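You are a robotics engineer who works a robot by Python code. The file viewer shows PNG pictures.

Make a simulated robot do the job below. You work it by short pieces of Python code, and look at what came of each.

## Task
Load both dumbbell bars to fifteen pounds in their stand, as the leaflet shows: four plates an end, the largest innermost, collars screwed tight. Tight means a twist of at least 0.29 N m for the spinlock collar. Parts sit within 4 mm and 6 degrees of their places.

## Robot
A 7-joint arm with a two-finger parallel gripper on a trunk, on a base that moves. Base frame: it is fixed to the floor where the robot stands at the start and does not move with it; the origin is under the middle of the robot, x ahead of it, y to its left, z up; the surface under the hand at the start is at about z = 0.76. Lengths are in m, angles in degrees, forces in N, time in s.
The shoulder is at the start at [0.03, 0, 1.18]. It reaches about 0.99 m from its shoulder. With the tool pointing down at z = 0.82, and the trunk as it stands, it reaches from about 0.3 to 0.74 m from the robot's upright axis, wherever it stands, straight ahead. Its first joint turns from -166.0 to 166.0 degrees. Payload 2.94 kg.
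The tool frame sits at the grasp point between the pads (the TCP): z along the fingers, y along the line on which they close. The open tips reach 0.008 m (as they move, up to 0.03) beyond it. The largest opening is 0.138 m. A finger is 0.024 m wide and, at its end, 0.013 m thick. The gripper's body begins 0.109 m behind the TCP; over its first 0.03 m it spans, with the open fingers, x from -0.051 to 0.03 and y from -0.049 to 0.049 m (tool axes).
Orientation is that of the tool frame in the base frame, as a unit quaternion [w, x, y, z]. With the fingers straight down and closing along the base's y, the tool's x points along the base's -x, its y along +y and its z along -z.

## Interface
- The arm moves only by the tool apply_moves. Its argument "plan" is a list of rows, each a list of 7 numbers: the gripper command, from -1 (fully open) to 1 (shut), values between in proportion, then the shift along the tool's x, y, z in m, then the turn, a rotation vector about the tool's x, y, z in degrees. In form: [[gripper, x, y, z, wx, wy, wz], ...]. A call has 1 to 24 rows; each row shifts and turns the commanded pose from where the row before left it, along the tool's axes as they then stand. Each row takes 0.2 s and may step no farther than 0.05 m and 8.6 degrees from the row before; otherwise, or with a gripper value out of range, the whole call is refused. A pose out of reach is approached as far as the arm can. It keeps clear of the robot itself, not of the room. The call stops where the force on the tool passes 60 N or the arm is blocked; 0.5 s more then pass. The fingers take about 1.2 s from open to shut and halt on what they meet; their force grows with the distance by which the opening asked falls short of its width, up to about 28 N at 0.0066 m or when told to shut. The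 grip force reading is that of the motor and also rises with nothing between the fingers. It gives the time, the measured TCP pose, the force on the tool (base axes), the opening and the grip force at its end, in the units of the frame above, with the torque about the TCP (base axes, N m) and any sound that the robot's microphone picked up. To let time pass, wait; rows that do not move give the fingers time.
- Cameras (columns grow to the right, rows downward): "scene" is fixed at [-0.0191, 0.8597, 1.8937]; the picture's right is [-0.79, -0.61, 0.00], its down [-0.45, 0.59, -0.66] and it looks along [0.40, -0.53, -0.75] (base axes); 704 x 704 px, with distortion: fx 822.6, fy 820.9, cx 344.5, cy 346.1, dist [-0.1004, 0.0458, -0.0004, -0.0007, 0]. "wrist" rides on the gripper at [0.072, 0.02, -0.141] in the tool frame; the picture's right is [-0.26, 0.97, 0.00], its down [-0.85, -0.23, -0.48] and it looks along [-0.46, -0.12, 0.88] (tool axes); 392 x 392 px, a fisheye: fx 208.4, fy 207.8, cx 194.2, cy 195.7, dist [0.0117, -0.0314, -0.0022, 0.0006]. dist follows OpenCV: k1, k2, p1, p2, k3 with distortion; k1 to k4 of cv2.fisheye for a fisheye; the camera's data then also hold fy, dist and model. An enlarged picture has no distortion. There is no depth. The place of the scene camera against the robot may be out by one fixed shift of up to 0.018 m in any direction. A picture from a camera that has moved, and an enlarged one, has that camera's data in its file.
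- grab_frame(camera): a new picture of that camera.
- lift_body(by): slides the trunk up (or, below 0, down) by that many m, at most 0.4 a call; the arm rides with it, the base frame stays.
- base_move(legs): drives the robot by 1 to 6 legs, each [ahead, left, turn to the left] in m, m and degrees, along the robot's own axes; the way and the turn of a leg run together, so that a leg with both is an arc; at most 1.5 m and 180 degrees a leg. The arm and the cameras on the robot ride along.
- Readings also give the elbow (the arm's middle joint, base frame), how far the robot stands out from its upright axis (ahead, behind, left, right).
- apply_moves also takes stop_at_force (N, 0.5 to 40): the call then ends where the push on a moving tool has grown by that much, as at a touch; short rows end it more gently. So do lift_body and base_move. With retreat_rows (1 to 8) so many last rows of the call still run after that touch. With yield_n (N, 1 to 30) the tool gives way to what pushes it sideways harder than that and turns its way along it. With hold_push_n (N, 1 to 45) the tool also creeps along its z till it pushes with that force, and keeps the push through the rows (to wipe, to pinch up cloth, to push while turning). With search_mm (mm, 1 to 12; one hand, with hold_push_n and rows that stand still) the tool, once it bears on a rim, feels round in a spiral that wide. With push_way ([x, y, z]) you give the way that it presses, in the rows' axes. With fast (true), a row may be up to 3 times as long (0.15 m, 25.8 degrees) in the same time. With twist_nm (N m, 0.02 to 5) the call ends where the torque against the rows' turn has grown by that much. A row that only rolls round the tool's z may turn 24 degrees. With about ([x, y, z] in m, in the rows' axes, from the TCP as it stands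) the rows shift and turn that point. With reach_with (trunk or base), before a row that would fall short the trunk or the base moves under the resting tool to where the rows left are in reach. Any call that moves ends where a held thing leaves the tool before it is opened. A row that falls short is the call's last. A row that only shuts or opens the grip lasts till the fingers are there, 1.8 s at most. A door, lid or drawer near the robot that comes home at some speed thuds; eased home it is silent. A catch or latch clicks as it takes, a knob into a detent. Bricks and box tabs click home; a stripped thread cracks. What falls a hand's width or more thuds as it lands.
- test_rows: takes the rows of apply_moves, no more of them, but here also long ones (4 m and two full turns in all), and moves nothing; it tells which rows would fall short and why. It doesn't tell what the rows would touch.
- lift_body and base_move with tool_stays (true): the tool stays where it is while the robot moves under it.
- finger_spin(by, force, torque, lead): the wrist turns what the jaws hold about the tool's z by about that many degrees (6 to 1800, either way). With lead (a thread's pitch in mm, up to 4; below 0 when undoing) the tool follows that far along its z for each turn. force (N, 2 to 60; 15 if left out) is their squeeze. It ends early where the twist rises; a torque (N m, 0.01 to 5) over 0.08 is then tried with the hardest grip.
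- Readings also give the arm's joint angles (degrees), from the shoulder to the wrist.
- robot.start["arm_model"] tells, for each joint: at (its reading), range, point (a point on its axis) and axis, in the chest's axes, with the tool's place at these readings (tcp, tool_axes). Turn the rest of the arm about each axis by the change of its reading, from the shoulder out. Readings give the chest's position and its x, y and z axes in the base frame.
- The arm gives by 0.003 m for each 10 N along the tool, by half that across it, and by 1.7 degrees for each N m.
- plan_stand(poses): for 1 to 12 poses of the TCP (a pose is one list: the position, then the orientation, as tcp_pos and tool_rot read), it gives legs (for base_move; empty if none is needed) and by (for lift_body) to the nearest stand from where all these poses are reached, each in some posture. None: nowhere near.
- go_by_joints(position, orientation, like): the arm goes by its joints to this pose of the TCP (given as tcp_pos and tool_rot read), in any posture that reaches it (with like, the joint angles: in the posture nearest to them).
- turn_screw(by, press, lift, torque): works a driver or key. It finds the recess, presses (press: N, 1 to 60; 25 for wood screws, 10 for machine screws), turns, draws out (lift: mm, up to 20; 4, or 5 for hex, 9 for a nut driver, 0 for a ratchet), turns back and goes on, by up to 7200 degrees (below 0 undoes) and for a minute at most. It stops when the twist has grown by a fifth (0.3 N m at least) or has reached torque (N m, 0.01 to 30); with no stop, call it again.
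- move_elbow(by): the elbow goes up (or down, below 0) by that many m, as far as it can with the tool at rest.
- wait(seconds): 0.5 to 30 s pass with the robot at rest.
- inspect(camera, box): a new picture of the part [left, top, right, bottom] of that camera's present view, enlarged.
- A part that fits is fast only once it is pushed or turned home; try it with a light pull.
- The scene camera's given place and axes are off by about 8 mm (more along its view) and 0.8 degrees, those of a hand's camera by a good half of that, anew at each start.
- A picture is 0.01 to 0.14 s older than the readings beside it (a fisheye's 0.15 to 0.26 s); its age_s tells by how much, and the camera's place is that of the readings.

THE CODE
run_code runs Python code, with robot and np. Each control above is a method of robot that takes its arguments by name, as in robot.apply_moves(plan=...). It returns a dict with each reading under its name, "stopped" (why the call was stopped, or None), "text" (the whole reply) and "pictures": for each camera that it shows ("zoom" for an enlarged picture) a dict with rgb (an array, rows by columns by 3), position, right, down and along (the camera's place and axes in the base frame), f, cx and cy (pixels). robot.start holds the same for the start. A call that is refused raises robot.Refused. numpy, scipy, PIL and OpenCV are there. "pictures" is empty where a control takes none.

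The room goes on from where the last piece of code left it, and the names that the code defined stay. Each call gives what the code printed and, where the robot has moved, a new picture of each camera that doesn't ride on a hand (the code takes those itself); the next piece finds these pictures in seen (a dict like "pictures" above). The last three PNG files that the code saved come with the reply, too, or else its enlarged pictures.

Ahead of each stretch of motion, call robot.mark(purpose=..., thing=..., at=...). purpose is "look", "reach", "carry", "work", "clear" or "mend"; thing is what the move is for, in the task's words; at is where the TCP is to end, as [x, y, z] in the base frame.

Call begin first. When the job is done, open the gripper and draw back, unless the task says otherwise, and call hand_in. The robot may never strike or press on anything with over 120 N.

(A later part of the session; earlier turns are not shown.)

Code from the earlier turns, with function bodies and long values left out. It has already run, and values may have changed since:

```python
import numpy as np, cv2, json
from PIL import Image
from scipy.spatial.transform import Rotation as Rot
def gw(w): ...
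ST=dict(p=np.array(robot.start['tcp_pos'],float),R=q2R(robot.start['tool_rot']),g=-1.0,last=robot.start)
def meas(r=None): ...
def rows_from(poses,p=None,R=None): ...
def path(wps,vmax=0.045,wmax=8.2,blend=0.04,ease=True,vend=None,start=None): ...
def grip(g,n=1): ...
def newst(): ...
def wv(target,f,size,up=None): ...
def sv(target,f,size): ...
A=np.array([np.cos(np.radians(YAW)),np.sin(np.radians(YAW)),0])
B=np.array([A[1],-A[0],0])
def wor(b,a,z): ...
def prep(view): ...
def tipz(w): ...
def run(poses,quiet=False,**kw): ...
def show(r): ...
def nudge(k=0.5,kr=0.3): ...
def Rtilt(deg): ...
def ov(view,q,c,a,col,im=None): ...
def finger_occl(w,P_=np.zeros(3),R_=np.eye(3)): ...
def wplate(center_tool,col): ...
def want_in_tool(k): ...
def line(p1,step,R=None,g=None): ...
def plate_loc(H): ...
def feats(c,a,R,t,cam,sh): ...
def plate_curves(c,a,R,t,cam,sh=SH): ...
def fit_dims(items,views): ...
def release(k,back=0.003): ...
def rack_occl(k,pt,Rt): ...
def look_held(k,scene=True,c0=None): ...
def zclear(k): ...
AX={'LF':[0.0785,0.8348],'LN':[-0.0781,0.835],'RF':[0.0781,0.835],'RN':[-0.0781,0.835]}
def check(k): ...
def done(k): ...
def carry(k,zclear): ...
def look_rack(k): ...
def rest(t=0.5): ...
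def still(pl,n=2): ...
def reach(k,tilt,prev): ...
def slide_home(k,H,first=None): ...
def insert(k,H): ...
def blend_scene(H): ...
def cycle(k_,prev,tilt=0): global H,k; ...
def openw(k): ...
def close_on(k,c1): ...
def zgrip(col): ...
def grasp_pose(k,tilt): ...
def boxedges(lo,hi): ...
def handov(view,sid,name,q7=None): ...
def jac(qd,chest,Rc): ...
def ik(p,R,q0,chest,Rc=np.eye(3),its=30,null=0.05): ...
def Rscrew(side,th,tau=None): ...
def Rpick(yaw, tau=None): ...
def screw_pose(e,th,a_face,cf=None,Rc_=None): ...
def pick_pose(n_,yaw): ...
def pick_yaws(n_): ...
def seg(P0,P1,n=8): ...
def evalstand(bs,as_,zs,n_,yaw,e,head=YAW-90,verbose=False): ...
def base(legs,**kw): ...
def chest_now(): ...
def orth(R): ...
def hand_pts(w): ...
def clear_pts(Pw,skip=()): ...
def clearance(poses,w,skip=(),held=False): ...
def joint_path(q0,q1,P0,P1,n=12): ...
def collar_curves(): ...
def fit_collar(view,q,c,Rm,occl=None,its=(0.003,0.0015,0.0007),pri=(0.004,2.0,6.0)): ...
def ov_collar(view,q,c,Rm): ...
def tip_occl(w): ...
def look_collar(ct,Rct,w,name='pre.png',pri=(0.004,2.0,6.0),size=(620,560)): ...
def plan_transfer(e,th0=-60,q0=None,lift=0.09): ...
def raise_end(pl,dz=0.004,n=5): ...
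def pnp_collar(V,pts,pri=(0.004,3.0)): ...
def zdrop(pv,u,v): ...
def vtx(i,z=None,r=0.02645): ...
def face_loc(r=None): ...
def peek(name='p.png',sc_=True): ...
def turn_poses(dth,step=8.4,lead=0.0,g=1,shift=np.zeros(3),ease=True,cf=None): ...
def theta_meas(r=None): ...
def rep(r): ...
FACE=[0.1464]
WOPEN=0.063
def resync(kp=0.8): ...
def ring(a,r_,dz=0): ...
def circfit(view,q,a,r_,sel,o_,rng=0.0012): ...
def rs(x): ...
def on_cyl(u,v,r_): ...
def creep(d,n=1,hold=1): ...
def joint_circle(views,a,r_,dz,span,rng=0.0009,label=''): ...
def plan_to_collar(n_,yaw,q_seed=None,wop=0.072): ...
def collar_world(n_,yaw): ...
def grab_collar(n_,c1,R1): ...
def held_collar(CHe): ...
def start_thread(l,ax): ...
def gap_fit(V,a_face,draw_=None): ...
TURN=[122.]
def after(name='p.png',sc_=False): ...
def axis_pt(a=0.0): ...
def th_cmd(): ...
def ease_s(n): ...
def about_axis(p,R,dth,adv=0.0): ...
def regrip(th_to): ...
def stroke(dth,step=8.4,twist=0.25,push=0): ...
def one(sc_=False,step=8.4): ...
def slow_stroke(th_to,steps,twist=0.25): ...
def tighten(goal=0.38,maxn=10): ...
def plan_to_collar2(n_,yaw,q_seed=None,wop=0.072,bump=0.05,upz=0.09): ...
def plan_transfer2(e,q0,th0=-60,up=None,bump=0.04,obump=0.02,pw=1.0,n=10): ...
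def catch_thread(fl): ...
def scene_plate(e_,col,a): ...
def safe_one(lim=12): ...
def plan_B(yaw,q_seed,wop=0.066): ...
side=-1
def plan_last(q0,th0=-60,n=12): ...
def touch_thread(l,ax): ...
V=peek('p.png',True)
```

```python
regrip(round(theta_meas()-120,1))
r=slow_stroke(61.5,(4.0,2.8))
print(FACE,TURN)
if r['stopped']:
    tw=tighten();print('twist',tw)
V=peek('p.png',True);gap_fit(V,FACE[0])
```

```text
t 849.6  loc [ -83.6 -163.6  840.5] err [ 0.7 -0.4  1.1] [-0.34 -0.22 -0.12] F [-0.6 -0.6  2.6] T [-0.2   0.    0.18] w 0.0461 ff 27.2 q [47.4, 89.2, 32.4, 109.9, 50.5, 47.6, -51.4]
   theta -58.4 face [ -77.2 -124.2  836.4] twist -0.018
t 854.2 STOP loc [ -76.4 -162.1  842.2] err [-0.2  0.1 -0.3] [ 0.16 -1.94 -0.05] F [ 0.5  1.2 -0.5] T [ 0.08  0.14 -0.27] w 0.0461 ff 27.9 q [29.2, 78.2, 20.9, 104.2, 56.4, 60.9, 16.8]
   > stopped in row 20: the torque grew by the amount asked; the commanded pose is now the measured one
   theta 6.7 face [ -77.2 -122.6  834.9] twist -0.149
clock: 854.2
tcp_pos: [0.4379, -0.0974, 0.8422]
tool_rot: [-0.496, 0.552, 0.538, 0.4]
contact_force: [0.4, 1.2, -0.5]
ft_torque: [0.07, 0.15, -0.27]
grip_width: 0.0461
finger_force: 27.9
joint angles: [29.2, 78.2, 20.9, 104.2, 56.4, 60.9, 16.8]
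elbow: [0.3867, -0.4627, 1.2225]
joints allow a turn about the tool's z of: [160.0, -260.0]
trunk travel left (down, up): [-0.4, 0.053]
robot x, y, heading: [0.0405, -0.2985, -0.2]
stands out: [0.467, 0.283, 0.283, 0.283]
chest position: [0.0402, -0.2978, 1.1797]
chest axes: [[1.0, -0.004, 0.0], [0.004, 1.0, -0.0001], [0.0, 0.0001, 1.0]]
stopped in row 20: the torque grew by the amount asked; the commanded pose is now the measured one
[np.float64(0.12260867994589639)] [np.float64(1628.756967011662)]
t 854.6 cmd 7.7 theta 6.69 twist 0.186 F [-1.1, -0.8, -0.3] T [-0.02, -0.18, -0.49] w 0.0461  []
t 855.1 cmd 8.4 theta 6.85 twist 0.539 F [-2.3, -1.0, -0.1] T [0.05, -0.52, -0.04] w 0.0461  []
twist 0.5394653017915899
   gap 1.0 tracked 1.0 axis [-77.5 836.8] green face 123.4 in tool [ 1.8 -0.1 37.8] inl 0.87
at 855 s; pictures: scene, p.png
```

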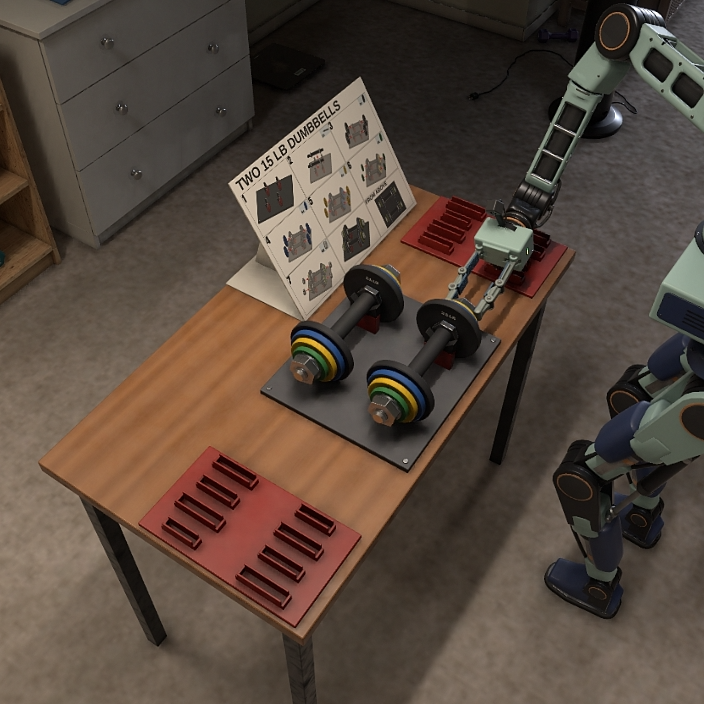

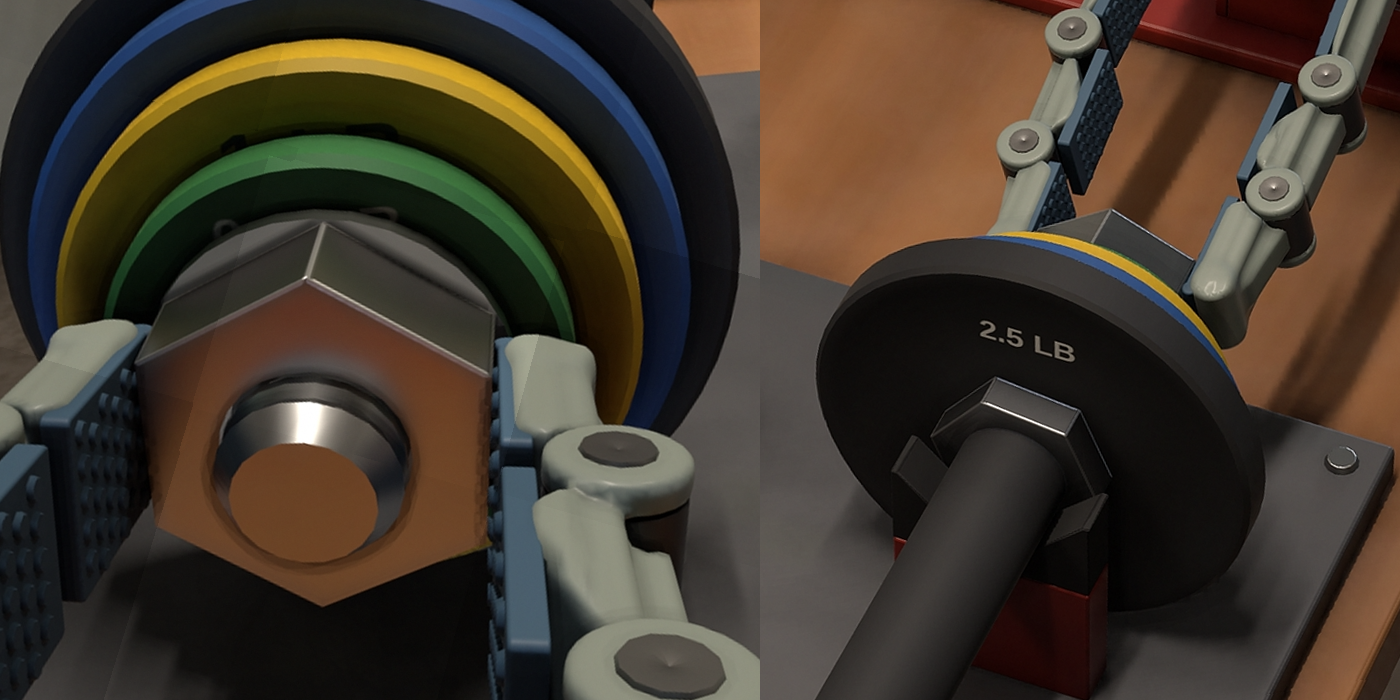

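```python
p0=meas()[0]
pend=p0+side*A*0.085+[0,0,0.13]
robot.mark(purpose='clear',thing='spinlock collar',at=pend.tolist())
r=grip(gw(WOPEN));nudge(0.5,0.5)
p0,R0=ST['p'].copy(),ST['R'].copy()
Rend=Rot.from_rotvec(-B*np.radians(14)).as_matrix()@R0
print(np.round(Rend[:,2],2))
pl=[(p0+side*A*0.009+[0,0,0.002],R0,ST['g'])]+path([(p0+side*A*0.035+[0,0,0.02],R0,gw(0.07)),(pend,Rend,gw(0.11))],vmax=0.04,blend=0.02)
print(clearance(pl,0.08),robot.test_rows(plan=rows_from(pl))['text'])
r=run(still(pl))
newst()
V=wv(wor(0,-0.12,0.835),900,(1000,640),up=np.array([0,0,1.]))
Image.fromarray(V['rgb']).save('right.png')
S=sv(wor(0,0,0.83),3000,(1000,900));Image.fromarray(S['rgb']).save('all.png')
for e_,col,a in(('LF','g',.1168),('LF','y',.1066),('RF','k',.083),('LN','g',.1168),('LN','y',.1066),('RN','k',.083)):
    l_,fr,nn,im=scene_plate(e_,col,a);print(e_,col,l_,fr,nn)
```

```text
t 855.9  loc [ -76.3 -162.   842.1] err [-0.1  0.1 -0.1] [-0.07 -0.53  0.13] F [-0.2 -0.2  1. ] T [-0.   -0.02  0.02] w 0.0638 ff 0.0 q [28.8, 78.1, 20.6, 104.0, 56.5, 61.2, 18.2]
   > mean force: [-0.77, -0.34, -0.12]
[-0.09  0.9  -0.42]
{'table': (0.055, 0), 'stand': (0.048, 0), 'rack': (0.032, 0), 'bells': (0.021, 0)} every row is in reach
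t 857.8  loc [ -79.3 -246.6  973.4] err [-3.   0.4  1.3] [-0.26 -0.21 -0.21] F [-0.3  0.4 -0.4] T [0.05 0.02 0.01] w 0.1096 ff 0.0 q [32.1, 46.3, 16.7, 117.6, 51.7, 64.1, 31.7]
   > mean force: [-0.16, -0.05, 0.72]
LF g [ 77.7 116.3 834.4] 0.64 152
LF y [ 77.9 106.4 834.4] 0.74 148
RF k [ 78.  -83.3 834.4] 0.79 150
LN g [-78.3 116.7 834.4] 0.74 148
LN y [-78.3 106.6 834.4] 0.73 124
RN k [-77.9 -83.  834.4] 0.69 157
at 858 s; pictures: scene, right.png, all.png
```

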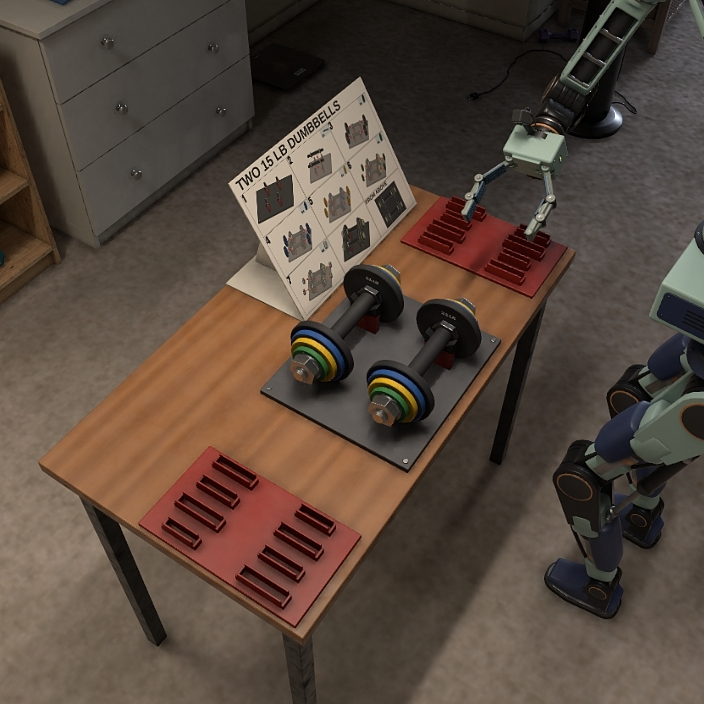

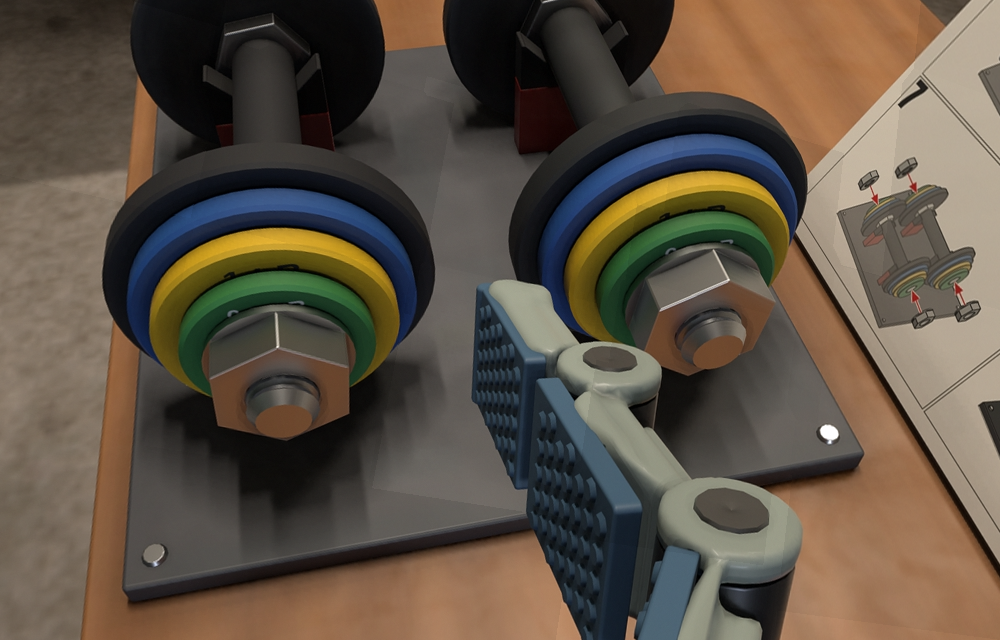

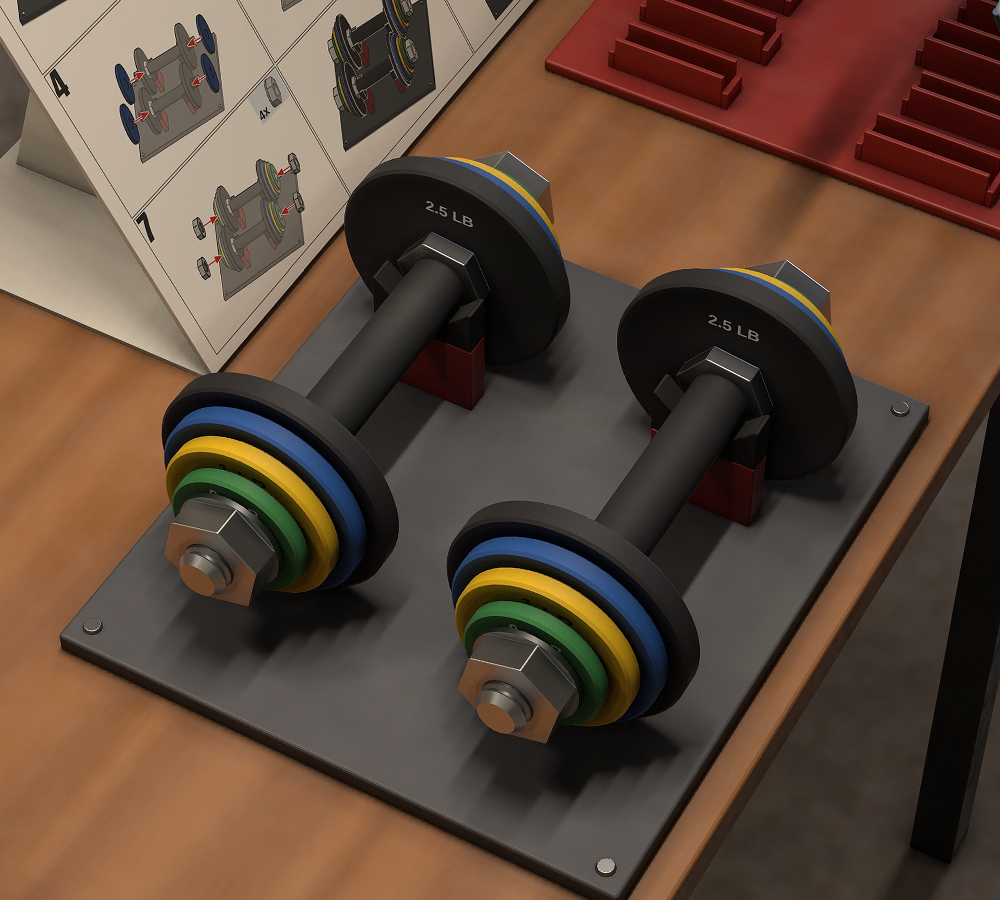

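```python
a0=np.array(robot.start['pictures']['scene']['rgb']);a1=np.array(robot.grab_frame(camera='scene')['pictures']['scene']['rgb'])
d=np.abs(a0.astype(int)-a1.astype(int)).max(2);d=np.clip(d*3,0,255).astype(np.uint8)
Image.fromarray(np.hstack([a0,a1,np.dstack([d]*3)]).astype(np.uint8)).save('diff.png')
```

```text
at 858 s; pictures: none, as the robot has not moved
```

```python
import os
Image.fromarray(np.hstack([a0,np.dstack([d]*3)]).astype(np.uint8)).save('diff2.png');print(os.path.abspath('diff2.png'),a0.shape,a1.shape)
```

```text
/workdir/runs/start0/diff2.png (704, 704, 3) (704, 704, 3)
at 858 s; pictures: diff2.png
```

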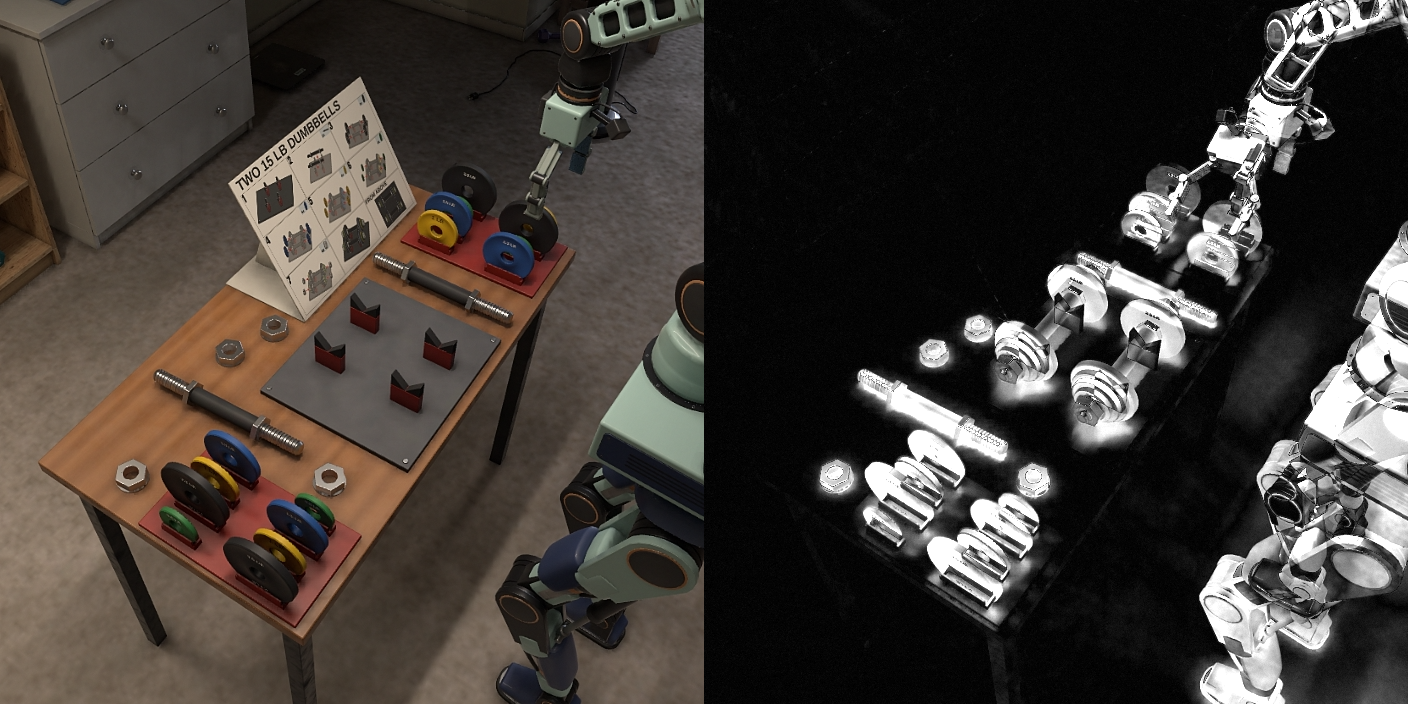

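Request:
hand_in()

```text
Handed in.
```

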